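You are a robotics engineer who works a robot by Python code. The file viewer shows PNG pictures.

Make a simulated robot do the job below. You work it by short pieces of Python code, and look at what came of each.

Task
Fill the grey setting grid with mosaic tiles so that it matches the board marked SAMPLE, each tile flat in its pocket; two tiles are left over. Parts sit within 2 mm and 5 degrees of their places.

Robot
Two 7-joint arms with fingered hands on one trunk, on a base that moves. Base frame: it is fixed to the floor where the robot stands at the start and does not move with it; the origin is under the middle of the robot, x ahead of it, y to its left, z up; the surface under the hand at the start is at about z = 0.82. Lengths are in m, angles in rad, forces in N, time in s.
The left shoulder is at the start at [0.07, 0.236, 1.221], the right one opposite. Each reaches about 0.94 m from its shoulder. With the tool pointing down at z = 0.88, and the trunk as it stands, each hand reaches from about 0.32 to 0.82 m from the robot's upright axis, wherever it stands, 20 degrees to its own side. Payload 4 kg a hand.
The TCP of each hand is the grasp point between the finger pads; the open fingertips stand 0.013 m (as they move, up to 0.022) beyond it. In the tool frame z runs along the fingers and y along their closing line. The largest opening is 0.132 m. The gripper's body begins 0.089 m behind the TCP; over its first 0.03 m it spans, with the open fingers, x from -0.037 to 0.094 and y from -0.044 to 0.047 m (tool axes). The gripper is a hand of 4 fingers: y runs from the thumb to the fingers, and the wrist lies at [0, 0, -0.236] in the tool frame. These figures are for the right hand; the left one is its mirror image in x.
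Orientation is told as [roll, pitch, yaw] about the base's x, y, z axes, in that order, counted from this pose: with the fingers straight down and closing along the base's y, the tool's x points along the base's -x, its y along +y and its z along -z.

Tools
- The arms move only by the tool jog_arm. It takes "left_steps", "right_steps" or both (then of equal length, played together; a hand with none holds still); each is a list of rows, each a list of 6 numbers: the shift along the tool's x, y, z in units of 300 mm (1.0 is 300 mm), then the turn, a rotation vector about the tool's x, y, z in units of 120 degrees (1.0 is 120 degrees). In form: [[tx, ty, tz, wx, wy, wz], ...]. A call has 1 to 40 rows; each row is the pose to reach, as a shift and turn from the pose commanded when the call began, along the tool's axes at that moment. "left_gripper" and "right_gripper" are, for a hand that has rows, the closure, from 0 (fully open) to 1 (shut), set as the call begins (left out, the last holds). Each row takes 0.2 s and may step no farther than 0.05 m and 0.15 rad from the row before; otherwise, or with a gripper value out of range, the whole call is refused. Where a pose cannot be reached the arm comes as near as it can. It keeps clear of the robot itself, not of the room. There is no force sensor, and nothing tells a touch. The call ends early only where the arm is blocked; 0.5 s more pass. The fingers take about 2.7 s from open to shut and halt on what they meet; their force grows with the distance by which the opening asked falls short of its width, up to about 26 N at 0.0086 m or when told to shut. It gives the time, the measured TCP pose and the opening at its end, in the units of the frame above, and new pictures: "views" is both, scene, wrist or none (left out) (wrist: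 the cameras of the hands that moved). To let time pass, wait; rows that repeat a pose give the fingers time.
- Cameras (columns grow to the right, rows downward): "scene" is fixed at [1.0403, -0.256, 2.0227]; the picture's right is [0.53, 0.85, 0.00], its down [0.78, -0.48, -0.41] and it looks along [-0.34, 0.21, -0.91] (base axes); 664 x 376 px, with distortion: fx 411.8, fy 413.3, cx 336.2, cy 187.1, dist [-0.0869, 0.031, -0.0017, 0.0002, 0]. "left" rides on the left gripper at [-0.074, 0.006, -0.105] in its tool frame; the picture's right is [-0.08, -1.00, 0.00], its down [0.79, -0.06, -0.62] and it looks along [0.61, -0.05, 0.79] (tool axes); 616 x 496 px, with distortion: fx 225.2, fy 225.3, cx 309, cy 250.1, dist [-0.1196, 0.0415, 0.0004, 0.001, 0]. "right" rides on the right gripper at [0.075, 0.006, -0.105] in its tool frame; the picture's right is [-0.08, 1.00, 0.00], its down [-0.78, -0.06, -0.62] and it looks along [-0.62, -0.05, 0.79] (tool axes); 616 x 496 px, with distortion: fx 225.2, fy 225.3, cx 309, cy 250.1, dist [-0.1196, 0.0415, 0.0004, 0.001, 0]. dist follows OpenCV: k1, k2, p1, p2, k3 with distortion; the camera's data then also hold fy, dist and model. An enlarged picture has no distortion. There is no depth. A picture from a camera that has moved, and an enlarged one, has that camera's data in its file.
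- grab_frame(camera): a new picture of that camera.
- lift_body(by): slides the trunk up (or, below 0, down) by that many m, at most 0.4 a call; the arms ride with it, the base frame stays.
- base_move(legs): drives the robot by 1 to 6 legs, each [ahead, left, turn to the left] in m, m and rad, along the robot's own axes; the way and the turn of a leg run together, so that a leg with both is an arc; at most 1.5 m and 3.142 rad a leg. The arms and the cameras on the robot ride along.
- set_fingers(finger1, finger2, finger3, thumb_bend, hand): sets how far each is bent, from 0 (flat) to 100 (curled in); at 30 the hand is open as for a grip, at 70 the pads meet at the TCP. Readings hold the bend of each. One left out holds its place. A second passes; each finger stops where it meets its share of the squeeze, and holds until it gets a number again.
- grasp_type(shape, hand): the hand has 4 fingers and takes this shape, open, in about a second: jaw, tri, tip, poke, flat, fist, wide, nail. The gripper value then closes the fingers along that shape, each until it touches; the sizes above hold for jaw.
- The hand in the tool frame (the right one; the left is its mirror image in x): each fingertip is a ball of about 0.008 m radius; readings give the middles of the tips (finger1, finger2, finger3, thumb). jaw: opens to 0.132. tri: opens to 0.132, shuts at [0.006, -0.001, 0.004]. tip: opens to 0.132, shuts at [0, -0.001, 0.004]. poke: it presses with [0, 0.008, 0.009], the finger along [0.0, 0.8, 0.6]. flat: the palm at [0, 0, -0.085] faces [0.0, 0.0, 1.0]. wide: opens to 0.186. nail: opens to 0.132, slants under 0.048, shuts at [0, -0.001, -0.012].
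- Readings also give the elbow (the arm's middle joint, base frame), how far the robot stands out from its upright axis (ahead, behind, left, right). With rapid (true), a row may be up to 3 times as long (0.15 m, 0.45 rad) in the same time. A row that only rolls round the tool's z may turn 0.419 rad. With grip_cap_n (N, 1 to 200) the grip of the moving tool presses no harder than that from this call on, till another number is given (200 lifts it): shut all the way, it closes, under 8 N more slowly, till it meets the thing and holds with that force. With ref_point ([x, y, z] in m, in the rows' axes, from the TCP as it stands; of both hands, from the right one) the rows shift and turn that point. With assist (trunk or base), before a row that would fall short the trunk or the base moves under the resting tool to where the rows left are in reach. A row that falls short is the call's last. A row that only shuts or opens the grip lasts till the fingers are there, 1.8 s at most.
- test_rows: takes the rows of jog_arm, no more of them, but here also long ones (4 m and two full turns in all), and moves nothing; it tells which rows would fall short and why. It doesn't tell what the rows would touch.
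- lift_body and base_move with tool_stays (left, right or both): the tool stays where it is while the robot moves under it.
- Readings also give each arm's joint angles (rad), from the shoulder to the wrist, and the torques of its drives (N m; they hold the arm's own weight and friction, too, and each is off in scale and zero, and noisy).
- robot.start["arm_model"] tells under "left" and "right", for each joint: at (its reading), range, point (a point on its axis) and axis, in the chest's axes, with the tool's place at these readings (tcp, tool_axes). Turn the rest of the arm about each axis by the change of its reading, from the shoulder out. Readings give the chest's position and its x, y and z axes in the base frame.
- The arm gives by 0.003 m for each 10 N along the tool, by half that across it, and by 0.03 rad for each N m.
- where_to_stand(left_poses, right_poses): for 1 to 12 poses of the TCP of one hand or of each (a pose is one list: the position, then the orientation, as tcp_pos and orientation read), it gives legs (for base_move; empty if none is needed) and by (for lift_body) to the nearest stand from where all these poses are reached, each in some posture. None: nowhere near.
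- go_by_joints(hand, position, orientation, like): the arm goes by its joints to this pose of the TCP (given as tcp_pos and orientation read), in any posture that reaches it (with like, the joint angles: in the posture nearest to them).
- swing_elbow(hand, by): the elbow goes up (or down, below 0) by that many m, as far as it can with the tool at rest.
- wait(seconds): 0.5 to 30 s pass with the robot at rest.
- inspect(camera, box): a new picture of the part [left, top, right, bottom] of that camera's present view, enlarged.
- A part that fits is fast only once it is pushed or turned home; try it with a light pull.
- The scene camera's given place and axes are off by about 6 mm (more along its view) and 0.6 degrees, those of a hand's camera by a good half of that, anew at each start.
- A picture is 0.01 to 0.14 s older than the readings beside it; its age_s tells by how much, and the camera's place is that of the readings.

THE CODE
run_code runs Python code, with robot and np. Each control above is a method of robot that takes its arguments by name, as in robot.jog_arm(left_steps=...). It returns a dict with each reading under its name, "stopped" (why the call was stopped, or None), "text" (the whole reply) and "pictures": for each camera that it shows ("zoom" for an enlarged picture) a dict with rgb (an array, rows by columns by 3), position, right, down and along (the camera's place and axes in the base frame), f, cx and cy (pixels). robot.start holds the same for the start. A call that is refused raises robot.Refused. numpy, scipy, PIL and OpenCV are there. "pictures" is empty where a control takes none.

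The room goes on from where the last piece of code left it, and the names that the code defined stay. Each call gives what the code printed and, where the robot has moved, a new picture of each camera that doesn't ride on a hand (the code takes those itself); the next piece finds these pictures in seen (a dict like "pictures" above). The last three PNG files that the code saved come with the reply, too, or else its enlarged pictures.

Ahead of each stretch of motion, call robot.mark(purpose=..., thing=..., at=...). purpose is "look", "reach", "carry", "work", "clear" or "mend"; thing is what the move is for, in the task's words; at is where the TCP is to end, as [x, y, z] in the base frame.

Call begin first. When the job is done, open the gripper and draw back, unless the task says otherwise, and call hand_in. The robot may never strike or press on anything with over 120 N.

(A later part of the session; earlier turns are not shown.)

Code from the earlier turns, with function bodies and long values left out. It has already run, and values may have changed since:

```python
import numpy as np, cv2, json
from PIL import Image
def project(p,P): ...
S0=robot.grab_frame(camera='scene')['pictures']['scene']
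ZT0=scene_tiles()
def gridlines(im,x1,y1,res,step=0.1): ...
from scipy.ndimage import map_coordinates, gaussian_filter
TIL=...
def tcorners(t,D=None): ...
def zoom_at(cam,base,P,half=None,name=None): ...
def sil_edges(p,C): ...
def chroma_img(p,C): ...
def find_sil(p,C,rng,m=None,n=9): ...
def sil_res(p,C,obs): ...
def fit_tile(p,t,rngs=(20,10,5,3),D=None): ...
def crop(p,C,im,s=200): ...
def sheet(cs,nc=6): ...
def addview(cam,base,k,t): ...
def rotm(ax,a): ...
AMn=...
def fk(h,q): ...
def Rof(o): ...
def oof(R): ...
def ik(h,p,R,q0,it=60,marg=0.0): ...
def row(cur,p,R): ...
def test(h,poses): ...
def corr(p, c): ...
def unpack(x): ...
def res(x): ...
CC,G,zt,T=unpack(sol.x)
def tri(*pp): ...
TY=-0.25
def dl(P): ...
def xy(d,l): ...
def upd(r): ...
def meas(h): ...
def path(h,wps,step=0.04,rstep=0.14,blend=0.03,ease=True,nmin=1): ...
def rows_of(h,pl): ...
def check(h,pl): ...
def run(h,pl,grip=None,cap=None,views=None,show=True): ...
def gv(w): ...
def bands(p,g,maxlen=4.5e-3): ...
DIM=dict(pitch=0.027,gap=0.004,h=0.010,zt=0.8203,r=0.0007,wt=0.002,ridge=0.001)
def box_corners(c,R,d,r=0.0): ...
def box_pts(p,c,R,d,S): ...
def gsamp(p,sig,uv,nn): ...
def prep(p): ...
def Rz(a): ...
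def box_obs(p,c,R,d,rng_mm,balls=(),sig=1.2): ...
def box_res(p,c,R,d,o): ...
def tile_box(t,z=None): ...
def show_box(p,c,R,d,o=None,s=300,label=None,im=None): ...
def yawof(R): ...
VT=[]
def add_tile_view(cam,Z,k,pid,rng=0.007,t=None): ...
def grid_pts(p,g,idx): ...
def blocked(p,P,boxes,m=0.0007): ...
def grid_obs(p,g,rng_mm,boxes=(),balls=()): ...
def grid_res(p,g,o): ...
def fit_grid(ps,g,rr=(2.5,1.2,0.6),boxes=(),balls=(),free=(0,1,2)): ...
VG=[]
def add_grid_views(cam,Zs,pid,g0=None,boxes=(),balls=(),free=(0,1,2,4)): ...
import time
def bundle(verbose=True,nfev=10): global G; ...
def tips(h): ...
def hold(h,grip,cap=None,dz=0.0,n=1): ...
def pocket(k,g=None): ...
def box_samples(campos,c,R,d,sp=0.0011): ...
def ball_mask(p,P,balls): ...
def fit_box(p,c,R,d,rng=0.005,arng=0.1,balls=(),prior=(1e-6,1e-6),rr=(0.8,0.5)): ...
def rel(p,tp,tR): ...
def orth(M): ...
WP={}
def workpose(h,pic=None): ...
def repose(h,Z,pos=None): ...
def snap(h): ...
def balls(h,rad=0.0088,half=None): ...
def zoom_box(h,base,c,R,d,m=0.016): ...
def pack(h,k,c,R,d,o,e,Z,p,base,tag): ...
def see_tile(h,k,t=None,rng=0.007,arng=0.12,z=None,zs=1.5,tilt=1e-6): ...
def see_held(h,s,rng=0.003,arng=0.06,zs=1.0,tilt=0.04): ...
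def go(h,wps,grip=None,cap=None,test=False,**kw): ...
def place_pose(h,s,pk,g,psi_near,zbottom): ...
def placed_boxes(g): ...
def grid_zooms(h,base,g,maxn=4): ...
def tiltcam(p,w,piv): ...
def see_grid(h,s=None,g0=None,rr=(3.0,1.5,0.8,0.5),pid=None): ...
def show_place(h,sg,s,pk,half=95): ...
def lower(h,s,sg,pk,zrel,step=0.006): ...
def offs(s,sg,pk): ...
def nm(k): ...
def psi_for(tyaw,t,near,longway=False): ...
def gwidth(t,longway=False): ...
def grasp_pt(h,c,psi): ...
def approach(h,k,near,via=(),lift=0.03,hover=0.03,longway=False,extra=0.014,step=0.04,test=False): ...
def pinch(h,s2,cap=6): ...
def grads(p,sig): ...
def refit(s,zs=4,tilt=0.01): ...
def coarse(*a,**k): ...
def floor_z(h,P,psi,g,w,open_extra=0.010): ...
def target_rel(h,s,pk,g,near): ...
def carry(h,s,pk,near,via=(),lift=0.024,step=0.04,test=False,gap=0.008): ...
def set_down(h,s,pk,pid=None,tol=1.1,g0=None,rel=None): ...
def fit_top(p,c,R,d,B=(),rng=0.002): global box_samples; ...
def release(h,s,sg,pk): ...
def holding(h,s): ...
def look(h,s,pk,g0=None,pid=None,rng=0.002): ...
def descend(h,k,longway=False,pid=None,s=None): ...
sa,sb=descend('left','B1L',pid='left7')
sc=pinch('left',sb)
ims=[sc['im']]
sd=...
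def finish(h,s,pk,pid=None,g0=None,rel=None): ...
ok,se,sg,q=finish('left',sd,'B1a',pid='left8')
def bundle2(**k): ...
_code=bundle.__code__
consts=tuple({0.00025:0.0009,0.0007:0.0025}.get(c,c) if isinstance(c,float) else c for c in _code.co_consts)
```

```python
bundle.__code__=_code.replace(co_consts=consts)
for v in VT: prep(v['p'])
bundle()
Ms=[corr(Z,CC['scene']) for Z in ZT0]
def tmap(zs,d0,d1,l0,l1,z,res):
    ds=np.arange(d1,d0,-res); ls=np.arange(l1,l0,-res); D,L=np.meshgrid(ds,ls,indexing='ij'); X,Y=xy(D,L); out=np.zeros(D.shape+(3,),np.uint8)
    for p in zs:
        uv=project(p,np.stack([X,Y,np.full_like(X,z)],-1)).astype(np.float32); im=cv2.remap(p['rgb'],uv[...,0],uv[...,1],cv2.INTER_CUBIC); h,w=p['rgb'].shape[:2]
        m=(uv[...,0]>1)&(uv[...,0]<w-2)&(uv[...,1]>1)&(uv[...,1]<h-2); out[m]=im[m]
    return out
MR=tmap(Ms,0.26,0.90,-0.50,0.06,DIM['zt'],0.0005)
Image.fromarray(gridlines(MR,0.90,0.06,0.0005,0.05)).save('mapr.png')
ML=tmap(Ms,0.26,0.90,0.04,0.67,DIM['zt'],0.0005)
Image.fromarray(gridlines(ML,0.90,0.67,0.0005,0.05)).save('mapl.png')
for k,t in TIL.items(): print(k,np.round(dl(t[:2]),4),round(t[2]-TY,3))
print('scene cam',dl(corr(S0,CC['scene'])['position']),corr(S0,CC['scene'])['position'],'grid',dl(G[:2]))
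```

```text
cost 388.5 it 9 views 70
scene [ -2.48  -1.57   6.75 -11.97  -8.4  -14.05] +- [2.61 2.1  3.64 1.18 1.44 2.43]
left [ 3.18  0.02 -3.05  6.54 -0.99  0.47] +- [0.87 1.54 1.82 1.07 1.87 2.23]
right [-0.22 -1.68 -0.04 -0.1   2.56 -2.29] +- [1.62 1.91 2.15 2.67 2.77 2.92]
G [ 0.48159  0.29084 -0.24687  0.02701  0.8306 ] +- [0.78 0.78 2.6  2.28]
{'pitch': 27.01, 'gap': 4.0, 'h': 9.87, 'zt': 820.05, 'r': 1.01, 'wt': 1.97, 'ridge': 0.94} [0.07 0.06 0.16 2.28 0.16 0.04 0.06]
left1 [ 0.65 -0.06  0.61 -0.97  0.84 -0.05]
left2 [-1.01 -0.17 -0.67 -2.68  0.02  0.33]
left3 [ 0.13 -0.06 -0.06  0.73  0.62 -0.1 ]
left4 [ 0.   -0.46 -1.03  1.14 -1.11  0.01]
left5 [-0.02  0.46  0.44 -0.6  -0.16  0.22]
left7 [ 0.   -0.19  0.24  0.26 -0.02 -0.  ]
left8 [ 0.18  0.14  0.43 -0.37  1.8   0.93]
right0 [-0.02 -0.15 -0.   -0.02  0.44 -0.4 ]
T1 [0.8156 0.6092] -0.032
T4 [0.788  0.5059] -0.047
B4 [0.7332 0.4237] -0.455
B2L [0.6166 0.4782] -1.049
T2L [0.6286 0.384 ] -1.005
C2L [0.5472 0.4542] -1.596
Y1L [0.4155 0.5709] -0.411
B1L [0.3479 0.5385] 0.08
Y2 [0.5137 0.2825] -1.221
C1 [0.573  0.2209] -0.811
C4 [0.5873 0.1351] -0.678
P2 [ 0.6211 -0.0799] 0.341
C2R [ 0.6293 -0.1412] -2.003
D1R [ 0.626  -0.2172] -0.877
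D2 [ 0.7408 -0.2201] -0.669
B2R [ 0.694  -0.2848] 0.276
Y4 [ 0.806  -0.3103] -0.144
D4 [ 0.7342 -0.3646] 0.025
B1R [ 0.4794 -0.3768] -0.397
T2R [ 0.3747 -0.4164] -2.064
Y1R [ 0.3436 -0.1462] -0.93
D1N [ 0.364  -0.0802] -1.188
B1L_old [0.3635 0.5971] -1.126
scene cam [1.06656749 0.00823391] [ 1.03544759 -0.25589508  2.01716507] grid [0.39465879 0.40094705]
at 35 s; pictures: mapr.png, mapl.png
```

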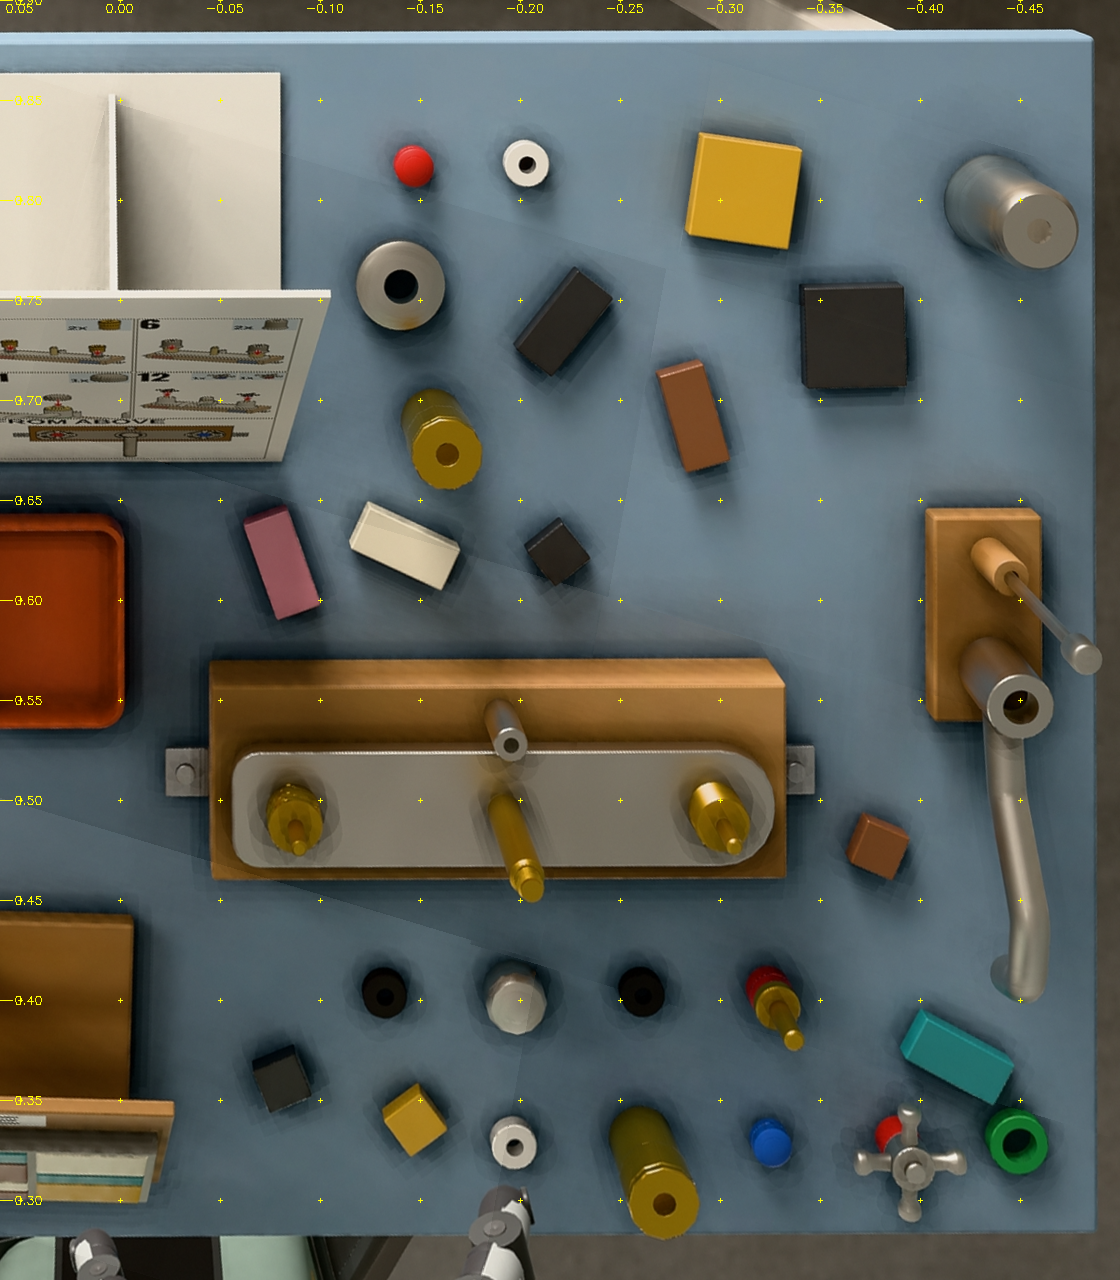

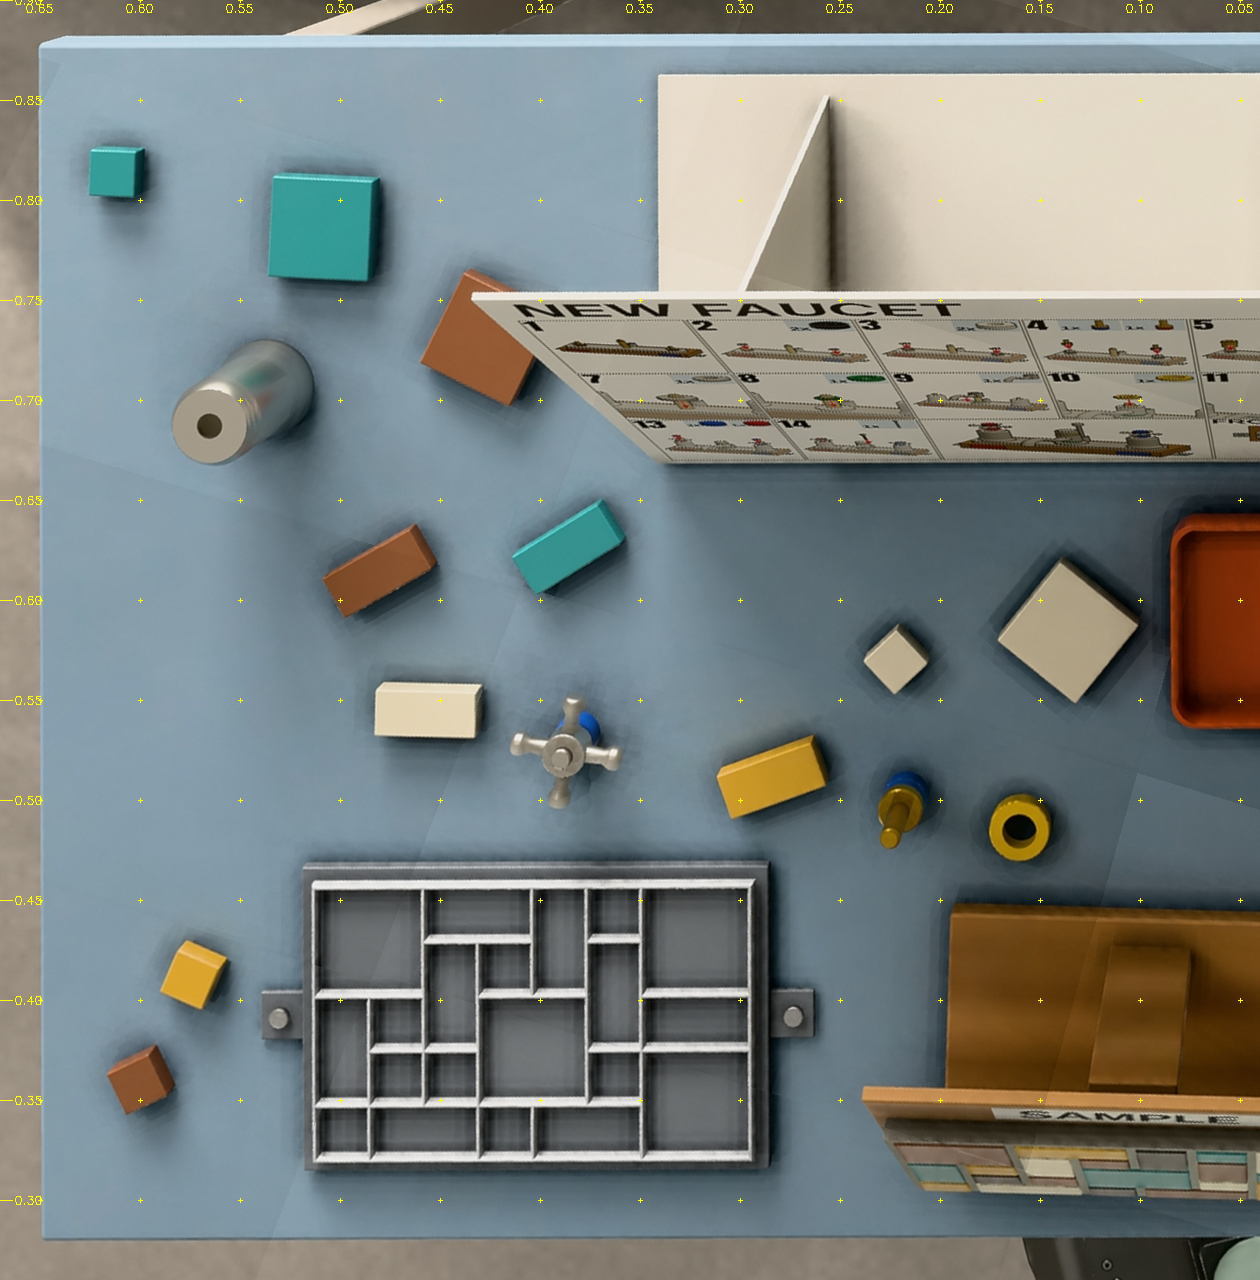

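```python
ZT=DIM['zt']
CYL={'ycylA':(0.690,-0.156,0.017,0.053),'scap':(0.7575,-0.1405,0.022,0.025),'red':(0.817,-0.147,0.01,0.014),'wr1':(0.8185,-0.203,0.012,0.014),'coneR':(0.80,-0.435,0.023,0.066),
'rod':(0.6225,-0.435,0.012,0.12),'hub':(0.565,-0.435,0.017,0.06),'postL':(0.512,-0.083,0.015,0.08),'postM':(0.512,-0.186,0.008,0.11),'postR':(0.512,-0.288,0.015,0.08),'tube':(0.55,-0.186,0.008,0.065),
'br1':(0.404,-0.132,0.011,0.01),'br2':(0.404,-0.26,0.011,0.01),'scap2':(0.405,-0.196,0.015,0.018),'rvalve':(0.407,-0.324,0.012,0.047),'wr2':(0.331,-0.196,0.012,0.014),'ycylB':(0.3315,-0.261,0.017,0.053),
'blue':(0.331,-0.324,0.01,0.014),'crossR':(0.3325,-0.3865,0.028,0.032),'green':(0.332,-0.446,0.015,0.016),'coneL':(0.707,0.536,0.023,0.065),'crossL':(0.535,0.379,0.028,0.032),'bvalve':(0.504,0.217,0.012,0.047),'yring':(0.489,0.159,0.015,0.016)}
BOXO={'stand':(0.54,0.645,-0.457,-0.403,0,0.018),'spout':(0.415,0.56,-0.446,-0.424,0.0,0.07),'faucet':(0.477,0.571,-0.324,-0.045,0,0.033),'fplate':(0.485,0.542,-0.318,-0.052,0,0.047),'ftab':(0.503,0.528,-0.348,-0.022,0,0.007),
'tray':(0.537,0.643,-0.002,0.085,0,0.022),'sbase':(0.32,0.447,-0.006,0.196,0,0.014),'gridplate':(0.317,0.47,0.286,0.517,0,0.011),'shbase':(0.669,0.865,-0.08,0.34,0,0.004)}
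SLAB={'sample':((0.315,0.012),(0.443,0.153),-0.023,0.21,0.014),'sheet':((0.669,0.0),(0.822,0.264),-0.08,0.34,0.003)}
DONE={'Y1L','B1L','B1L_old'}
def obst_dist(P,skip=()):
    """P: n x 3 in base frame -> {name: distances}"""
    d,l=dl(P.T); z=P[:,2]-ZT; out={}
    for k,(a,b,r,h_) in CYL.items(): out[k]=np.hypot(np.maximum(np.hypot(d-a,l-b)-r,0),np.maximum(z-h_,0))
    for k,(a,b,c,e,z0,z1) in BOXO.items(): out[k]=np.sqrt(np.maximum(np.maximum(a-d,d-b),0)**2+np.maximum(np.maximum(c-l,l-e),0)**2+np.maximum(z-z1,0)**2)
    for k,(A,B,l0,l1,th) in SLAB.items():
        A=np.array(A);B=np.array(B); Q=np.stack([d,z],1); t=np.clip((Q-A)@(B-A)/((B-A)@(B-A)),0,1); dd=np.maximum(np.linalg.norm(Q-A-t[:,None]*(B-A),axis=1)-th,0)
        out[k]=np.hypot(dd,np.maximum(np.maximum(l0-l,l-l1),0))
    for k,t in TIL.items():
        if k in DONE or k in skip: continue
        c,R,dm=tile_box(t); out[k]=np.linalg.norm(np.maximum(np.abs((P-c)@R)-dm/2,0),axis=1)
    return out
def hand_spheres(h,w,spare='both'):
    yf=w/2+0.008; yt=-w/2-0.0107; S=[]
    def chain(pts,n=4):
        for a,b in zip(pts[:-1],pts[1:]):
            for t in np.linspace(0,1,n): S.append(np.array(a)*(1-t)+np.array(b)*t)
    chain([(0,yf,0.005,0.008),(0,yf+0.012,-0.004,0.009),(0,yf+0.022,-0.014,0.013),(0,max(yf+0.036,0.062),-0.045,0.014),(0,0.035,-0.085,0.016)])
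    chain([(0,yt,0.003,0.0098),(0,yt-0.012,-0.024,0.015),(0,min(yt-0.03,-0.062),-0.052,0.017),(0,-0.035,-0.085,0.018)])
    for sx in(-0.023,0.023):
        chain([(sx,0.102,-0.012,0.008),(sx,0.085,-0.035,0.012),(sx,0.062,-0.06,0.013),(sx,0.035,-0.085,0.016)])
        if spare=='both': chain([(sx,0.102,-0.012,0.008),(sx,0.093,-0.004,0.008),(sx,0.076,0.005,0.008),(sx,0.078,-0.022,0.012)])
    for z in(-0.11,-0.14,-0.18,-0.22,-0.26): 
        for a in np.arange(0,6.28,0.785): S.append(np.array([0.026*np.cos(a),0.026*np.sin(a),z,0.024]))
    sg=-1 if h=='left' else 1
    for q in((0.06,0.006,-0.115,0.014),(0.08,0.006,-0.108,0.018),(-0.048,0,-0.125,0.018),(-0.048,0,-0.15,0.018)): S.append(np.array([sg*q[0],q[1],q[2],q[3]]))
    return np.array(S)
def clearance(h,P,psi,w,skip=(),top=2,held=None):
    S=hand_spheres(h,w); Q=S[:,:3]@Rof([0,0,psi]).T+P; rad=S[:,3]
    if held is not None:
        C=box_corners(held['loc'],held['locR'],held['d']); Q=np.vstack([Q,C@Rof([0,0,psi]).T+P]); rad=np.r_[rad,np.zeros(8)]
    o=obst_dist(Q,skip); r=sorted(((float((v-rad).min()),k) for k,v in o.items()))
    return r[:top]
for k in ['C1','C4','Y2','C2L','T2L','B2L','B4','T4','T1','D1N','Y1R','T2R','B1R','D1R','C2R','B2R','D2','Y4']:
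    t=TIL[k]; h='left' if dl(t[:2])[1]>0 else 'right'; print(k,h)
    for i in range(4):
        psi=(t[2]+i*np.pi/2+1.6)%(2*np.pi)-1.6; w=gwidth(t,i%2==1); P=grasp_pt(h,tile_box(t)[0],psi)
        print('    psi %.2f w %d'%(psi,w*1e3),[(k2,round(v*1e3)) for v,k2 in clearance(h,P,psi,w+0.012,skip=(k,),top=3)])
```

```text
C1 left
    psi -1.06 w 23 [('sheet', 6), ('shbase', 9), ('bvalve', 17)]
    psi 0.51 w 23 [('Y2', -2), ('gridplate', 13), ('bvalve', 20)]
    psi 2.08 w 23 [('yring', -8), ('bvalve', 10), ('C4', 19)]
    psi 3.65 w 23 [('C4', -8), ('sheet', 8), ('shbase', 11)]
C4 left
    psi -0.93 w 50 [('tray', 0), ('sheet', 0), ('shbase', 4)]
    psi 0.64 w 50 [('yring', -3), ('bvalve', -3), ('tray', 7)]
    psi 2.21 w 50 [('tray', -9), ('sheet', 42), ('shbase', 43)]
    psi 3.78 w 50 [('tray', -9), ('sheet', -8), ('shbase', -1)]
Y2 left
    psi -1.47 w 23 [('gridplate', 10), ('crossL', 26), ('T2L', 29)]
    psi 0.10 w 50 [('crossL', -9), ('gridplate', -8), ('bvalve', 4)]
    psi 1.67 w 23 [('gridplate', 0), ('sbase', 23), ('bvalve', 30)]
    psi 3.24 w 50 [('C1', -8), ('bvalve', -1), ('gridplate', 18)]
C2L left
    psi 4.44 w 23 [('B2L', -8), ('T2L', 10), ('gridplate', 31)]
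    psi -0.27 w 50 [('crossL', -12), ('B2L', 34), ('T2L', 49)]
    psi 1.30 w 23 [('gridplate', -8), ('B2L', 22), ('crossL', 41)]
    psi 2.87 w 50 [('crossL', -13), ('T2L', 35), ('B2L', 35)]
T2L left
    psi -1.26 w 23 [('B4', -8), ('crossL', 17), ('sheet', 32)]
    psi 0.32 w 50 [('C2L', -4), ('B2L', -3), ('sheet', 10)]
    psi 1.89 w 23 [('crossL', -11), ('Y2', 30), ('B4', 32)]
    psi 3.46 w 50 [('sheet', -12), ('shbase', -5), ('B2L', 22)]
B2L left
    psi -1.30 w 23 [('coneL', -10), ('C2L', 19), ('B4', 39)]
    psi 0.27 w 50 [('T2L', 21), ('coneL', 37), ('C2L', 43)]
    psi 1.84 w 23 [('C2L', -8), ('crossL', -8), ('coneL', 7)]
    psi 3.41 w 50 [('T2L', -6), ('B4', 10), ('sheet', 38)]
B4 left
    psi -0.70 w 50 [('T4', -8), ('sheet', 3), ('coneL', 15)]
    psi 0.87 w 50 [('B2L', 7), ('T2L', 28), ('coneL', 31)]
    psi 2.44 w 50 [('shbase', -3), ('sheet', 1), ('T4', 10)]
    psi 4.01 w 50 [('sheet', 10), ('shbase', 17), ('B2L', 40)]
T4 left
    psi -0.30 w 50 [('T1', -3), ('B4', 21), ('coneL', 31)]
    psi 1.27 w 50 [('coneL', -13), ('B4', 23), ('B2L', 45)]
    psi 2.84 w 50 [('B4', -8), ('T1', 34), ('coneL', 38)]
    psi 4.42 w 50 [('coneL', -11), ('B4', 43), ('T1', 73)]
T1 left
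    psi -0.28 w 23 [('T4', 33), ('coneL', 67), ('B4', 117)]
    psi 1.29 w 23 [('coneL', 22), ('T4', 54), ('B2L', 121)]
    psi 2.86 w 23 [('T4', -8), ('coneL', 48), ('B4', 68)]
    psi 4.43 w 23 [('coneL', 49), ('T4', 67), ('B4', 136)]
D1N right
    psi -1.44 w 23 [('faucet', 1), ('sample', 3), ('fplate', 9)]
    psi 0.13 w 23 [('sample', -14), ('sbase', -8), ('br1', 15)]
    psi 1.70 w 23 [('sample', 14), ('Y1R', 21), ('br1', 42)]
    psi 3.27 w 23 [('sample', -15), ('br1', -4), ('scap2', 5)]
Y1R right
    psi -1.18 w 23 [('br1', 1), ('D1N', 6), ('wr2', 10)]
    psi 0.39 w 23 [('wr2', 17), ('scap2', 18), ('sample', 19)]
    psi 1.96 w 23 [('wr2', 11), ('br1', 15), ('D1N', 24)]
    psi 3.53 w 23 [('scap2', -9), ('br2', 11), ('wr2', 19)]
T2R right
    psi 3.97 w 23 [('spout', -14), ('crossR', -13), ('green', 20)]
    psi -0.74 w 50 [('rvalve', -11), ('green', -3), ('spout', 23)]
    psi 0.83 w 23 [('spout', -17), ('crossR', -13), ('blue', 19)]
    psi 2.40 w 50 [('green', 0), ('rvalve', 8), ('crossR', 24)]
B1R right
    psi -0.65 w 23 [('spout', -17), ('fplate', -12), ('faucet', -11)]
    psi 0.92 w 23 [('rvalve', -12), ('spout', 7), ('hub', 12)]
    psi 2.49 w 23 [('spout', -14), ('fplate', -4), ('faucet', 0)]
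    psi 4.06 w 23 [('spout', -13), ('hub', -12), ('stand', -9)]
D1R right
    psi -1.13 w 23 [('ycylA', -12), ('faucet', 7), ('scap', 17)]
    psi 0.44 w 23 [('faucet', -11), ('fplate', -8), ('tube', -5)]
    psi 2.01 w 23 [('faucet', -11), ('fplate', -11), ('ycylA', -1)]
    psi 3.59 w 23 [('B2R', -5), ('faucet', 13), ('tube', 15)]
C2R right
    psi 4.03 w 23 [('ycylA', -14), ('scap', 4), ('faucet', 5)]
    psi -0.68 w 50 [('sheet', -11), ('P2', -8), ('shbase', -5)]
    psi 0.89 w 23 [('ycylA', -15), ('fplate', -12), ('faucet', -11)]
    psi 2.46 w 50 [('faucet', -9), ('D1R', -8), ('P2', 7)]
B2R right
    psi 0.03 w 23 [('ycylA', -2), ('D1R', 1), ('D2', 13)]
    psi 1.60 w 50 [('faucet', 9), ('D2', 21), ('Y4', 34)]
    psi 3.17 w 23 [('D4', -8), ('Y4', 37), ('D2', 37)]
    psi -1.54 w 50 [('Y4', -5), ('D2', -3), ('wr1', 26)]
D2 right
    psi -0.92 w 23 [('scap', -11), ('red', -4), ('wr1', 11)]
    psi 0.65 w 50 [('ycylA', -12), ('C2R', 14), ('Y4', 23)]
    psi 2.22 w 23 [('B2R', -5), ('scap', 15), ('D4', 24)]
    psi 3.79 w 50 [('ycylA', -9), ('Y4', -8), ('wr1', 26)]
Y4 right
    psi -0.39 w 50 [('wr1', 4), ('coneR', 15), ('D2', 18)]
    psi 1.18 w 50 [('B2R', -3), ('D4', 9), ('D2', 29)]
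    psi 2.75 w 50 [('coneR', -7), ('D4', 4), ('wr1', 33)]
    psi 4.32 w 50 [('D4', 25), ('B2R', 29), ('D2', 48)]
at 35 s; pictures: none, as the robot has not moved
```

```python
SHAPE={'left':'tip','right':'jaw'}
def hand_spheres(h,w,shape=None):
    shape=shape or SHAPE[h]
    yf=w/2+0.008; yt=-w/2-0.0107; S=[]
    def chain(pts,n=4):
        for a,b in zip(pts[:-1],pts[1:]):
            for t in np.linspace(0,1,n): S.append(np.array(a)*(1-t)+np.array(b)*t)
    def fing(x): chain([(x,yf,0.005,0.008),(x,yf+0.011,-0.003,0.0085),(x,yf+0.021,-0.012,0.012),(x,0.056+(yf-0.026)*0.5,-0.042,0.013),(x,0.035,-0.085,0.015)])
    fing(0)
    chain([(0,yt,0.003,0.0098),(0,yt-0.008,-0.022,0.014),(0,-0.056+(yt+0.028)*0.55,-0.05,0.016),(0,-0.035,-0.085,0.018)])
    for sx in(-0.023,0.023):
        if shape=='jaw': fing(sx)
        else:
            chain([(sx,0.102,-0.012,0.008),(sx,0.085,-0.035,0.012),(sx,0.062,-0.06,0.013),(sx,0.035,-0.085,0.015)])
            chain([(sx,0.102,-0.012,0.008),(sx,0.093,-0.004,0.008)])
    for z in(-0.11,-0.14,-0.18,-0.22,-0.26): 
        for a in np.arange(0,6.28,0.785): S.append(np.array([0.024*np.cos(a),0.024*np.sin(a),z,0.023]))
    sg=-1 if h=='left' else 1
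    for q in((0.06,0.006,-0.115,0.014),(0.08,0.006,-0.108,0.018),(-0.048,0,-0.125,0.018),(-0.048,0,-0.15,0.018)): S.append(np.array([sg*q[0],q[1],q[2],q[3]]))
    return np.array(S)
# check the finger model against the last picture
b=snap('left'); im=cv2.resize(b['rgb'],None,fx=2,fy=2,interpolation=cv2.INTER_CUBIC); tp,tR=WP['left']
for q in hand_spheres('left',0.034)[:68]:
    P=tp+tR@q[:3]; uv=project(b,P); dist=np.linalg.norm(P-b['position'])
    if abs(uv).max()<2000 and q[2]>-0.07: cv2.circle(im,tuple(np.round(uv*2).astype(int)),int(2*q[3]*225/((P-b['position'])@b['along'])),(255,0,255),1)
Image.fromarray(im).save('a.png')
keep=dict(SHAPE)
for k in ['C1','C4','Y2','C2L','T2L','B2L','B4','T4','T1','D1N','Y1R','T2R','B1R','D1R','C2R','B2R','D2','Y4']:
    t=TIL[k]; h='left' if dl(t[:2])[1]>0 else 'right'; print(k,h)
    for i in range(4):
        psi=(t[2]+i*np.pi/2+1.6)%(2*np.pi)-1.6; w=gwidth(t,i%2==1); P=grasp_pt(h,tile_box(t)[0],psi); s_='    psi %5.2f w %d'%(psi,w*1e3)
        for sh in('tip','jaw'):
            SHAPE[h]=sh; s_+='  | %s '%sh+'%-30s'%' '.join('%s:%d'%(k2,round(v*1e3)) for v,k2 in clearance(h,P,psi,w+0.011,skip=(k,),top=2))
        print(s_)
SHAPE.update(keep)
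```

```text
C1 left
    psi -1.06 w 23  | tip sheet:6 shbase:9                | jaw bvalve:18 C4:33               
    psi  0.51 w 23  | tip Y2:1 gridplate:13               | jaw Y2:6 bvalve:6                 
    psi  2.08 w 23  | tip yring:-8 bvalve:11              | jaw bvalve:-3 C4:13               
    psi  3.65 w 23  | tip C4:-2 sheet:8                   | jaw C4:0 Y2:18                    
C4 left
    psi -0.93 w 50  | tip sheet:0 tray:3                  | jaw tray:3 sheet:19               
    psi  0.64 w 50  | tip yring:-3 bvalve:-3              | jaw tray:9 yring:11               
    psi  2.21 w 50  | tip tray:-9 sheet:43                | jaw tray:-11 sheet:43             
    psi  3.78 w 50  | tip sheet:-8 tray:-5                | jaw tray:-11 sheet:14             
Y2 left
    psi -1.47 w 23  | tip gridplate:11 T2L:29             | jaw gridplate:11 crossL:20        
    psi  0.10 w 50  | tip crossL:-4 gridplate:-3          | jaw crossL:-3 gridplate:-2        
    psi  1.67 w 23  | tip gridplate:7 sbase:23            | jaw gridplate:-4 bvalve:15        
    psi  3.24 w 50  | tip C1:0 bvalve:1                   | jaw bvalve:-13 C1:5               
C2L left
    psi  4.44 w 23  | tip B2L:3 T2L:16                    | jaw B2L:4 T2L:23                  
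    psi -0.27 w 50  | tip crossL:-12 B2L:38               | jaw crossL:-12 B2L:15             
    psi  1.30 w 23  | tip gridplate:-3 B2L:24             | jaw crossL:19 gridplate:20        
    psi  2.87 w 50  | tip crossL:-12 B2L:35               | jaw crossL:-12 T2L:28             
T2L left
    psi -1.26 w 23  | tip B4:-2 crossL:20                 | jaw crossL:20 B4:21               
    psi  0.32 w 50  | tip C2L:-2 B2L:1                    | jaw B2L:2 sheet:11                
    psi  1.89 w 23  | tip crossL:-9 Y2:30                 | jaw crossL:-1 B4:35               
    psi  3.46 w 50  | tip sheet:-12 shbase:4              | jaw sheet:-7 shbase:8             
B2L left
    psi -1.30 w 23  | tip coneL:-10 C2L:21                | jaw coneL:15 C2L:21               
    psi  0.27 w 50  | tip T2L:22 coneL:37                 | jaw C2L:20 T2L:22                 
    psi  1.84 w 23  | tip crossL:-8 C2L:6                 | jaw C2L:3 coneL:14                
    psi  3.41 w 50  | tip T2L:-2 B4:10                    | jaw T2L:2 B4:31                   
B4 left
    psi -0.70 w 50  | tip T4:-2 sheet:12                  | jaw T4:3 sheet:12                 
    psi  0.87 w 50  | tip B2L:7 T2L:28                    | jaw coneL:31 B2L:32               
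    psi  2.44 w 50  | tip sheet:1 shbase:4                | jaw T4:12 sheet:12                
    psi  4.01 w 50  | tip sheet:10 shbase:17              | jaw sheet:10 shbase:30            
T4 left
    psi -0.30 w 50  | tip T1:-2 B4:23                     | jaw B4:23 T1:23                   
    psi  1.27 w 50  | tip coneL:-13 B4:34                 | jaw coneL:-13 B4:20               
    psi  2.84 w 50  | tip B4:-1 coneL:38                  | jaw B4:4 coneL:38                 
    psi  4.42 w 50  | tip coneL:-6 B4:45                  | jaw coneL:-6 B4:45                
T1 left
    psi -0.28 w 23  | tip T4:36 coneL:69                  | jaw T4:36 coneL:69                
    psi  1.29 w 23  | tip coneL:22 T4:64                  | jaw coneL:37 T4:45                
    psi  2.86 w 23  | tip T4:-2 coneL:48                  | jaw T4:23 coneL:50                
    psi  4.43 w 23  | tip coneL:53 T4:68                  | jaw coneL:53 T4:54                
D1N right
    psi -1.44 w 23  | tip faucet:1 sample:4               | jaw sample:5 br1:22               
    psi  0.13 w 23  | tip sample:-14 sbase:-6             | jaw sample:-13 sbase:12           
    psi  1.70 w 23  | tip sample:17 Y1R:31                | jaw Y1R:8 sample:17               
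    psi  3.27 w 23  | tip sample:-9 scap2:5               | jaw sample:-9 br1:3               
Y1R right
    psi -1.18 w 23  | tip br1:9 wr2:11                    | jaw br1:0 D1N:3                   
    psi  0.39 w 23  | tip wr2:17 sample:19                | jaw D1N:11 wr2:17                 
    psi  1.96 w 23  | tip wr2:11 br1:16                   | jaw wr2:-8 br1:16                 
    psi  3.53 w 23  | tip scap2:-5 br2:11                 | jaw wr2:-3 scap2:4                
T2R right
    psi  3.97 w 23  | tip spout:-14 crossR:-13            | jaw spout:-14 crossR:-13          
    psi -0.74 w 50  | tip rvalve:-11 green:-2             | jaw green:-2 crossR:8             
    psi  0.83 w 23  | tip spout:-16 crossR:-12            | jaw spout:-16 crossR:-12          
    psi  2.40 w 50  | tip green:0 rvalve:14               | jaw green:-8 rvalve:14            
B1R right
    psi -0.65 w 23  | tip spout:-16 fplate:-12            | jaw spout:-16 faucet:-11          
    psi  0.92 w 23  | tip rvalve:-12 spout:10             | jaw rvalve:7 spout:10             
    psi  2.49 w 23  | tip spout:-13 fplate:0              | jaw spout:-14 fplate:0            
    psi  4.06 w 23  | tip spout:-13 hub:-12               | jaw spout:-9 stand:8              
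D1R right
    psi -1.13 w 23  | tip ycylA:-12 faucet:11             | jaw ycylA:2 C2R:4                 
    psi  0.44 w 23  | tip faucet:-9 fplate:-8             | jaw faucet:-7 C2R:1               
    psi  2.01 w 23  | tip fplate:-11 faucet:-9            | jaw faucet:-10 ycylA:3            
    psi  3.59 w 23  | tip B2R:-2 faucet:16                | jaw faucet:16 tube:18             
C2R right
    psi  4.03 w 23  | tip ycylA:-13 scap:4                | jaw ycylA:-13 faucet:9            
    psi -0.68 w 50  | tip sheet:-11 P2:3                  | jaw P2:-6 sheet:4                 
    psi  0.89 w 23  | tip ycylA:-14 fplate:-12            | jaw ycylA:-14 faucet:-9           
    psi  2.46 w 50  | tip faucet:-9 D1R:6                 | jaw D1R:-2 faucet:-1              
B2R right
    psi  0.03 w 23  | tip ycylA:-2 D1R:8                  | jaw D2:14 D4:17                   
    psi  1.60 w 50  | tip faucet:9 D2:23                  | jaw D2:23 D1R:36                  
    psi  3.17 w 23  | tip D4:-2 D2:39                     | jaw D4:5 Y4:39                    
    psi -1.54 w 50  | tip Y4:-2 D2:8                      | jaw D2:3 Y4:16                    
D2 right
    psi -0.92 w 23  | tip scap:-5 red:-4                  | jaw scap:-5 wr1:9                 
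    psi  0.65 w 50  | tip ycylA:-12 C2R:14                | jaw ycylA:-12 scap:20             
    psi  2.22 w 23  | tip B2R:-1 scap:17                  | jaw B2R:5 scap:17                 
    psi  3.79 w 50  | tip ycylA:-4 Y4:-2                  | jaw ycylA:-4 Y4:7                 
Y4 right
    psi -0.39 w 50  | tip wr1:4 coneR:24                  | jaw D2:23 coneR:24                
    psi  1.18 w 50  | tip B2R:-2 D4:13                    | jaw D4:4 B2R:19                   
    psi  2.75 w 50  | tip coneR:-7 D4:8                   | jaw D4:8 coneR:26                 
    psi  4.32 w 50  | tip D4:25 B2R:33                    | jaw D4:25 B2R:33
at 35 s; pictures: a.png
```

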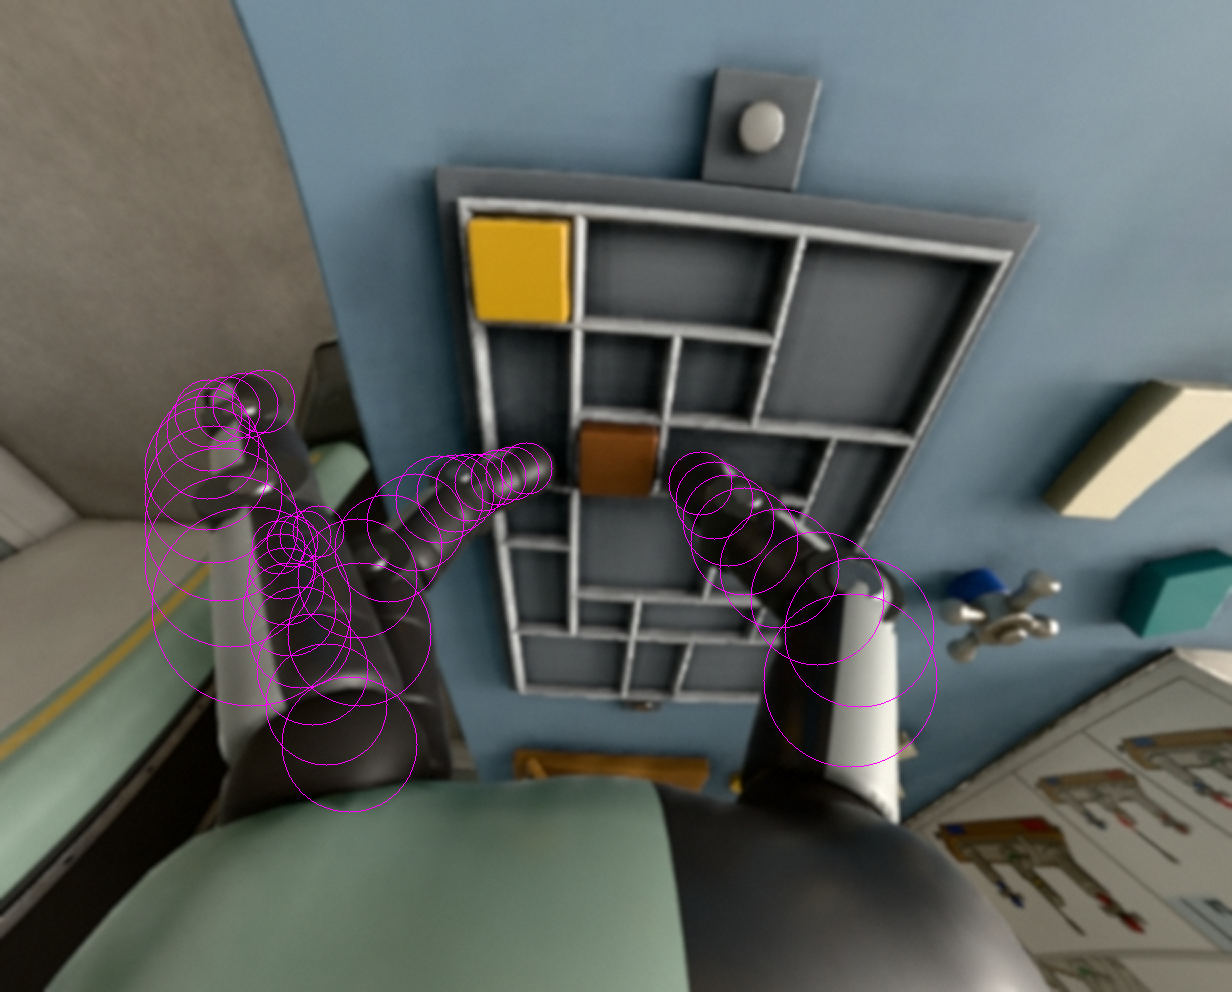

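```python
from collections import deque
def reachmap(zrel,st=0.025,marg=0.03):
    xs=np.arange(-0.2,0.80,st); ys=np.arange(-0.4,0.95,st); ok=np.zeros((len(xs),len(ys)),bool); Q={}
    m=AMn['left']; keep=m['rg'].copy(); m['rg'][6]=[-20,20]
    i0,j0=np.argmin(abs(xs-0.5)),np.argmin(abs(ys-0.25)); dq=deque([(i0,j0,m['at'])]); tried={}
    while dq:
        i,j,q0=dq.popleft()
        if ok[i,j] or tried.get((i,j),0)>=2: continue
        tried[(i,j)]=tried.get((i,j),0)+1
        q,e=ik('left',np.array([xs[i],ys[j],zrel]),Rof([0,0,1.0]),q0,it=25,marg=marg)
        if e<1e-3 and q[2]<-1.0:
            ok[i,j]=True; Q[(i,j)]=q
            for a,b in((1,0),(-1,0),(0,1),(0,-1)):
                if 0<=i+a<len(xs) and 0<=j+b<len(ys): dq.append((i+a,j+b,q))
    m['rg'][:]=keep
    return xs,ys,ok,Q
t0=time.time(); RM={z:reachmap(z) for z in(-0.21,-0.26,-0.31,-0.385,-0.435,-0.485)}; print(time.time()-t0)
for z in(-0.21,-0.31,-0.385,-0.485):
    xs,ys,ok,Q=RM[z]; print(z,'y from 0.9 to -0.3')
    for i in range(len(xs)-4,2,-2): print('%5.2f'%xs[i],' '.join('#' if ok[i,j] else '.' for j in range(len(ys)-2,3,-2)))
```

```text
37.880343198776245
-0.21 y from 0.9 to -0.3
 0.70 . . . . . . . . . . . . # # # # # . . . . . . . .
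 0.65 . . . . . . . . . # # # # # # # # # # # . . . . .
 0.60 . . . . . . . # # # # # # # # # # # # # # . . . .
 0.55 . . . . . . # # # # # # # # # # # # # # # . . . .
 0.50 . . . . . . . # # # # # # # # # # # # # # # . . .
 0.45 . . . . . . . . . # # # # # # # # # # # # # . . .
 0.40 . . . . . . . . . . . # # # # # # # # # # # # . .
 0.35 . . . . . . . . . . . # # # # # # # # # # # # . .
 0.30 . . . . . . . . . . . . . . . . . # # # # # # . .
 0.25 . . . . . . . . . . . . . . . . . . # # # # . . .
 0.20 . . . . . . . . . . . . . . . . . . . # # # . . .
 0.15 . . . . . . . . . . . . . . . . . . . # # # . . .
 0.10 . . . . . . . . . . . . . . . . . . . # # . . . .
 0.05 . . . . . . . . . . . . . . . . . . . # # . . . .
-0.00 . . . . . . . . . . . . . . . . . . . # # . . . .
-0.05 . . . . . . . . . . . . . . . . . . . # . . . . .
-0.10 . . . . . . . . . . . . . . . . . . . . . . . . .
-0.31 y from 0.9 to -0.3
 0.70 . . . . . . . . . . # # # # # # # . . . . . . . .
 0.65 . . . . . . . . # # # # # # # # # # # # . . . . .
 0.60 . . . . . . # # # # # # # # # # # # # # # . . . .
 0.55 . . . . . # # # # # # # # # # # # # # # # . . . .
 0.50 . . . . # # # # # # # # # # # # # # # # # # . . .
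 0.45 . . . # # # # # # # # # # # # # # # # # # # . . .
 0.40 . . . # # . . . . # # # # # # # # # # # # # # . .
 0.35 . . # . . . . . . . # # # # # # # # # # # # # . .
 0.30 . . . . . . . . . . . . . . . . . # # # # # . . .
 0.25 . . . . . . . . . . . . . . . . . . # # # # . . .
 0.20 . . . . . . . . . . . . . . . . . . . # # . . . .
 0.15 . . . . . . . . . . . . . . . . . . . # . . . . .
 0.10 . . . . . . . . . . . . . . . . . . . . . . . . .
 0.05 . . . . . . . . . . . . . . . . . . . . . . . . .
-0.00 . . . . . . . . . . . . . . . . . . . . . . . . .
-0.05 . . . . . . . . . . . . . . . . . . . . . . . . .
-0.10 . . . . . . . . . . . . . . . . . . . . . . . . .
-0.385 y from 0.9 to -0.3
 0.70 . . . . . . . . . . . # # # # # # . . . . . . . .
 0.65 . . . . . . . . # # # # # # # # # # # # . . . . .
 0.60 . . . . . . # # # # # # # # # # # # # # . . . . .
 0.55 . . . . . # # # # # # # # # # # # # # # # . . . .
 0.50 . . . . # # # # # # # # # # # # # # # # # # . . .
 0.45 . . . # # # # # # # # # # # # # # # # # # # . . .
 0.40 . . # # # # # # # # # # # # # # # # # # # # . . .
 0.35 . . # # # # # # # # # # # # # # # # # # # # . . .
 0.30 . # # # # # # # # # # # # . . # # # # # # # . . .
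 0.25 . # # # # # # # # # # . . . . . . # # # # # . . .
 0.20 # # # # # # # # # # . . . . . . . . # # # . . . .
 0.15 # # # # # # # # # . . . . . . . . . # # . . . . .
 0.10 # # # # # # # # # . . . . . . . . . . . . . . . .
 0.05 # # # # # # # # # . . . . . . . . . . . . . . . .
-0.00 # # # # # # # # # . . . . . . . . . . . . . . . .
-0.05 . # # # # # # # # . . . . . . . . . . . . . . . .
-0.10 . # # # # # # # # # . . . . . . . . . . . . . . .
-0.485 y from 0.9 to -0.3
 0.70 . . . . . . . . . . . . . # . . . . . . . . . . .
 0.65 . . . . . . . . . # # # # # # # # # # . . . . . .
 0.60 . . . . . . . # # # # # # # # # # # # # . . . . .
 0.55 . . . . . # # # # # # # # # # # # # # # # . . . .
 0.50 . . . . # # # # # # # # # # # # # # # # # # . . .
 0.45 . . . # # # # # # # # # # # # # # # # # # # . . .
 0.40 . . # # # # # # # # # # # # # # # # # # # # . . .
 0.35 . . # # # # # # # # # # # # # # # # # # # # . . .
 0.30 . # # # # # # # # # # # # # # # # # # # # # . . .
 0.25 . # # # # # # # # # # # # # # # # # # # # # . . .
 0.20 . # # # # # # # # # # # # # # # # # # # # # . . .
 0.15 . # # # # # # # # # # # . . . . # # # # # . . . .
 0.10 . # # # # # # # # # # . . . . . # # # . . . . . .
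 0.05 . # # # # # # # # # # . . . . . . . . . . . . . .
-0.00 . # # # # # # # # # # . . . . . . . . . . . . . .
-0.05 . # # # # # # # # # # # # . . . . . . . . . . . .
-0.10 . # # # # # # # # # # # # # # # . . . . . . . . .
at 35 s; pictures: none, as the robot has not moved
```

```python
from scipy.ndimage import distance_transform_edt as edt
for z in(-0.35,-0.52): RM[z]=reachmap(z)
ZL=np.array(sorted(RM)); xs,ys=RM[ZL[0]][:2]
SD=np.stack([(edt(RM[z][2])-edt(~RM[z][2])-0.5*np.where(RM[z][2],1,-1))*0.025 for z in ZL])
def margin(h,stand,pts):
    bd,bl,hd,dz=stand; pts=np.array(pts); a=pts[:,0]-bd; b=pts[:,1]-bl; x=np.cos(hd)*a+np.sin(hd)*b; y=-np.sin(hd)*a+np.cos(hd)*b
    if h=='right': y=-y
    zi=np.interp(pts[:,2]-1.22-dz,ZL,np.arange(len(ZL)))
    m=map_coordinates(SD,[zi,(x-xs[0])/0.025,(y-ys[0])/0.025],order=1,mode='nearest')
    return np.minimum(m,np.hypot(x,y)-0.30)
def line(*P,n=6):
    return np.vstack([np.linspace(a,b,n) for a,b in zip(P[:-1],P[1:])])
PK=lambda k:dl(pocket(k)[:2])
def route(k,pk):
    d,l=dl(TIL[k][:2]); D,L=PK(pk)
    if l>0: return line((d,l,0.833),(d,l,0.90),(D,L,0.90),(D,L,0.845))
    return line((d,l,0.833),(d,l,0.90),(max(min(d,0.62),0.45),min(l+0.15,-0.12),0.955),(0.555,-0.06,0.94),(0.555,0.26,0.92),(D,L,0.89),(D,L,0.845))
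RT={'D1N':'D1a','Y1R':'Y1b','B1R':'B1b','T2R':'T2b','D1R':'D1b','C2R':'C2a','B2R':'B2a','D2':'D2','Y4':'Y4'}
LT={'C1':'C1','C4':'C4','Y2':'Y2','C2L':'C2b','T2L':'T2a','B2L':'B2b','B4':'B4','T4':'T4','T1':'T1'}
RR={k:route(k,v) for k,v in {**RT,**LT}.items()}
import itertools
res_=[]
for st in itertools.product(np.arange(-0.06,0.161,0.02),np.arange(-0.1,0.42,0.02),np.arange(-0.6,0.9,0.1),(0,0.05,0.1)):
    res_.append((st,[margin('right',st,RR[k]).min() for k in RT],[margin('left',st,RR[k]).min() for k in LT]))
SS=np.array([r[0] for r in res_]); MRt=np.array([r[1] for r in res_]); MLt=np.array([r[2] for r in res_])
print(list(RT),list(LT))
def best(M,keys,sub):
    v=M[:,[keys.index(k) for k in sub]].min(1); i=np.argsort(-v)[:3]
    for j in i: print(sub,np.round(SS[j],2),np.round(MRt[j]*1e3).astype(int),np.round(MLt[j]*1e3).astype(int))
kr=list(RT);kl=list(LT)
best(MRt,kr,kr); best(MRt,kr,kr[:-1]); best(MRt,kr,kr[:-2]); best(MRt,kr,kr[:6]); best(MRt,kr,kr[4:]); best(MRt,kr,kr[2:]); best(MLt,kl,kl); best(MLt,kl,kl[3:])
```

```text
['D1N', 'Y1R', 'B1R', 'T2R', 'D1R', 'C2R', 'B2R', 'D2', 'Y4'] ['C1', 'C4', 'Y2', 'C2L', 'T2L', 'B2L', 'B4', 'T4', 'T1']
['D1N', 'Y1R', 'B1R', 'T2R', 'D1R', 'C2R', 'B2R', 'D2', 'Y4'] [0.06 0.24 0.7  0.1 ] [ -4  30  55  44  55  53  11  55 -15] [-158 -213  -72    2  -97  -62 -183 -231 -221]
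['D1N', 'Y1R', 'B1R', 'T2R', 'D1R', 'C2R', 'B2R', 'D2', 'Y4'] [0.08 0.24 0.8  0.1 ] [  0  20  26  13  26  26  -7  26 -15] [-179 -213  -94  -18 -111  -70 -197 -240 -267]
['D1N', 'Y1R', 'B1R', 'T2R', 'D1R', 'C2R', 'B2R', 'D2', 'Y4'] [0.06 0.24 0.6  0.1 ] [-10  23  67  44  67  53  11  67 -16] [-118 -197  -34   26  -60  -33 -156 -195 -162]
['D1N', 'Y1R', 'B1R', 'T2R', 'D1R', 'C2R', 'B2R', 'D2'] [0.   0.24 0.7  0.1 ] [ 33  62  85  86 114 103  38  33 -51] [-196 -213 -111  -56 -150 -122 -243 -291 -248]
['D1N', 'Y1R', 'B1R', 'T2R', 'D1R', 'C2R', 'B2R', 'D2'] [0.02 0.26 0.8  0.1 ] [ 39  70  62  37  85  75  31  36 -38] [-213 -213 -151  -75 -174 -133 -260 -300 -307]
['D1N', 'Y1R', 'B1R', 'T2R', 'D1R', 'C2R', 'B2R', 'D2'] [0.02 0.26 0.7  0.1 ] [ 31  64  77  58  95  75  36  33 -41] [-199 -213 -113  -38 -141 -105 -226 -272 -250]
['D1N', 'Y1R', 'B1R', 'T2R', 'D1R', 'C2R', 'B2R'] [0.   0.24 0.7  0.1 ] [ 33  62  85  86 114 103  38  33 -51] [-196 -213 -111  -56 -150 -122 -243 -291 -248]
['D1N', 'Y1R', 'B1R', 'T2R', 'D1R', 'C2R', 'B2R'] [-0.06  0.14  0.6   0.1 ] [ 31  41 109 126  68  80  31   5 -75] [-144 -199  -66  -67 -160 -131 -227 -201 -153]
['D1N', 'Y1R', 'B1R', 'T2R', 'D1R', 'C2R', 'B2R'] [0.02 0.26 0.8  0.1 ] [ 39  70  62  37  85  75  31  36 -38] [-213 -213 -151  -75 -174 -133 -260 -300 -307]
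['D1N', 'Y1R', 'B1R', 'T2R', 'D1R', 'C2R'] [-0.02  0.28  0.4   0.1 ] [  69  104   76   93   69   80  -17  -33 -127] [-120 -190  -38    8  -91  -45 -172 -152 -116]
['D1N', 'Y1R', 'B1R', 'T2R', 'D1R', 'C2R'] [-0.06  0.24  0.5   0.1 ] [  73  103   85  105   67   69  -15  -38 -126] [-162 -223  -78  -52 -149 -111 -231 -198 -146]
['D1N', 'Y1R', 'B1R', 'T2R', 'D1R', 'C2R'] [-0.04  0.24  0.4   0.1 ] [  67   85   93  121   66   90  -19  -37 -130] [-109 -175  -25    7  -94  -49 -169 -135 -110]
['D1R', 'C2R', 'B2R', 'D2', 'Y4'] [0.04 0.06 0.8  0.1 ] [-93 -81  26  22  57  57  57  57  52] [ -90 -153  -20  -42 -122 -112 -227 -236 -199]
['D1R', 'C2R', 'B2R', 'D2', 'Y4'] [0.06 0.08 0.7  0.1 ] [-102  -84   17   14   47   47   47   47   47] [ -46 -110   24   15  -69  -50 -170 -178 -138]
['D1R', 'C2R', 'B2R', 'D2', 'Y4'] [0.06 0.1  0.7  0.1 ] [-91 -73  28  23  47  47  47  47  46] [ -54 -125   15   15  -71  -51 -171 -188 -147]
['B1R', 'T2R', 'D1R', 'C2R', 'B2R', 'D2', 'Y4'] [0.06 0.14 0.8  0.1 ] [-74 -34  41  41  41  41  41  41  37] [-124 -194  -39  -22 -101  -90 -205 -261 -228]
['B1R', 'T2R', 'D1R', 'C2R', 'B2R', 'D2', 'Y4'] [0.06 0.12 0.6  0.1 ] [-82 -59  40  36  56  57  57  57  36] [ -31  -98   42   49  -40  -13 -134 -144 -116]
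['B1R', 'T2R', 'D1R', 'C2R', 'B2R', 'D2', 'Y4'] [0.02 0.06 0.8  0.1 ] [-75 -65  42  37  66  75  75  75  35] [-108 -167  -37  -61 -142 -131 -247 -246 -209]
['C1', 'C4', 'Y2', 'C2L', 'T2L', 'B2L', 'B4', 'T4', 'T1'] [ 0.04  0.4  -0.4   0.1 ] [  1 -14 -71 -37 -84 -42 -88 -67 -88] [30 16 89 48  0 70 54 38  8]
['C1', 'C4', 'Y2', 'C2L', 'T2L', 'B2L', 'B4', 'T4', 'T1'] [ 0.06  0.34 -0.2   0.1 ] [ -10   -5   24   36    1   -4  -80  -88 -107] [ 8  7 90 49  7 49 48  7 -1]
['C1', 'C4', 'Y2', 'C2L', 'T2L', 'B2L', 'B4', 'T4', 'T1'] [ 0.06  0.38 -0.3   0.1 ] [-17   4 -23   6 -30 -10 -91 -88 -90] [ 8  8 85 45 -1 49 51 22 12]
['C2L', 'T2L', 'B2L', 'B4', 'T4', 'T1'] [ 0.06  0.4  -0.3   0.1 ] [-19  23 -38 -12 -37 -16 -97 -88 -95] [ 10 -13  90  51   7  51  55  21  18]
['C2L', 'T2L', 'B2L', 'B4', 'T4', 'T1'] [ 0.04  0.4  -0.3   0.1 ] [  1  17 -51 -21 -55 -35 -95 -88 -93] [ 30 -20 110  70  23  70  40   4   4]
['C2L', 'T2L', 'B2L', 'B4', 'T4', 'T1'] [ 0.14  0.   -0.6   0.1 ] [-372 -362 -325 -305 -378 -388 -356 -308 -316] [-20 -19  17  74  86   4 120  28   2]
at 35 s; pictures: none, as the robot has not moved
```

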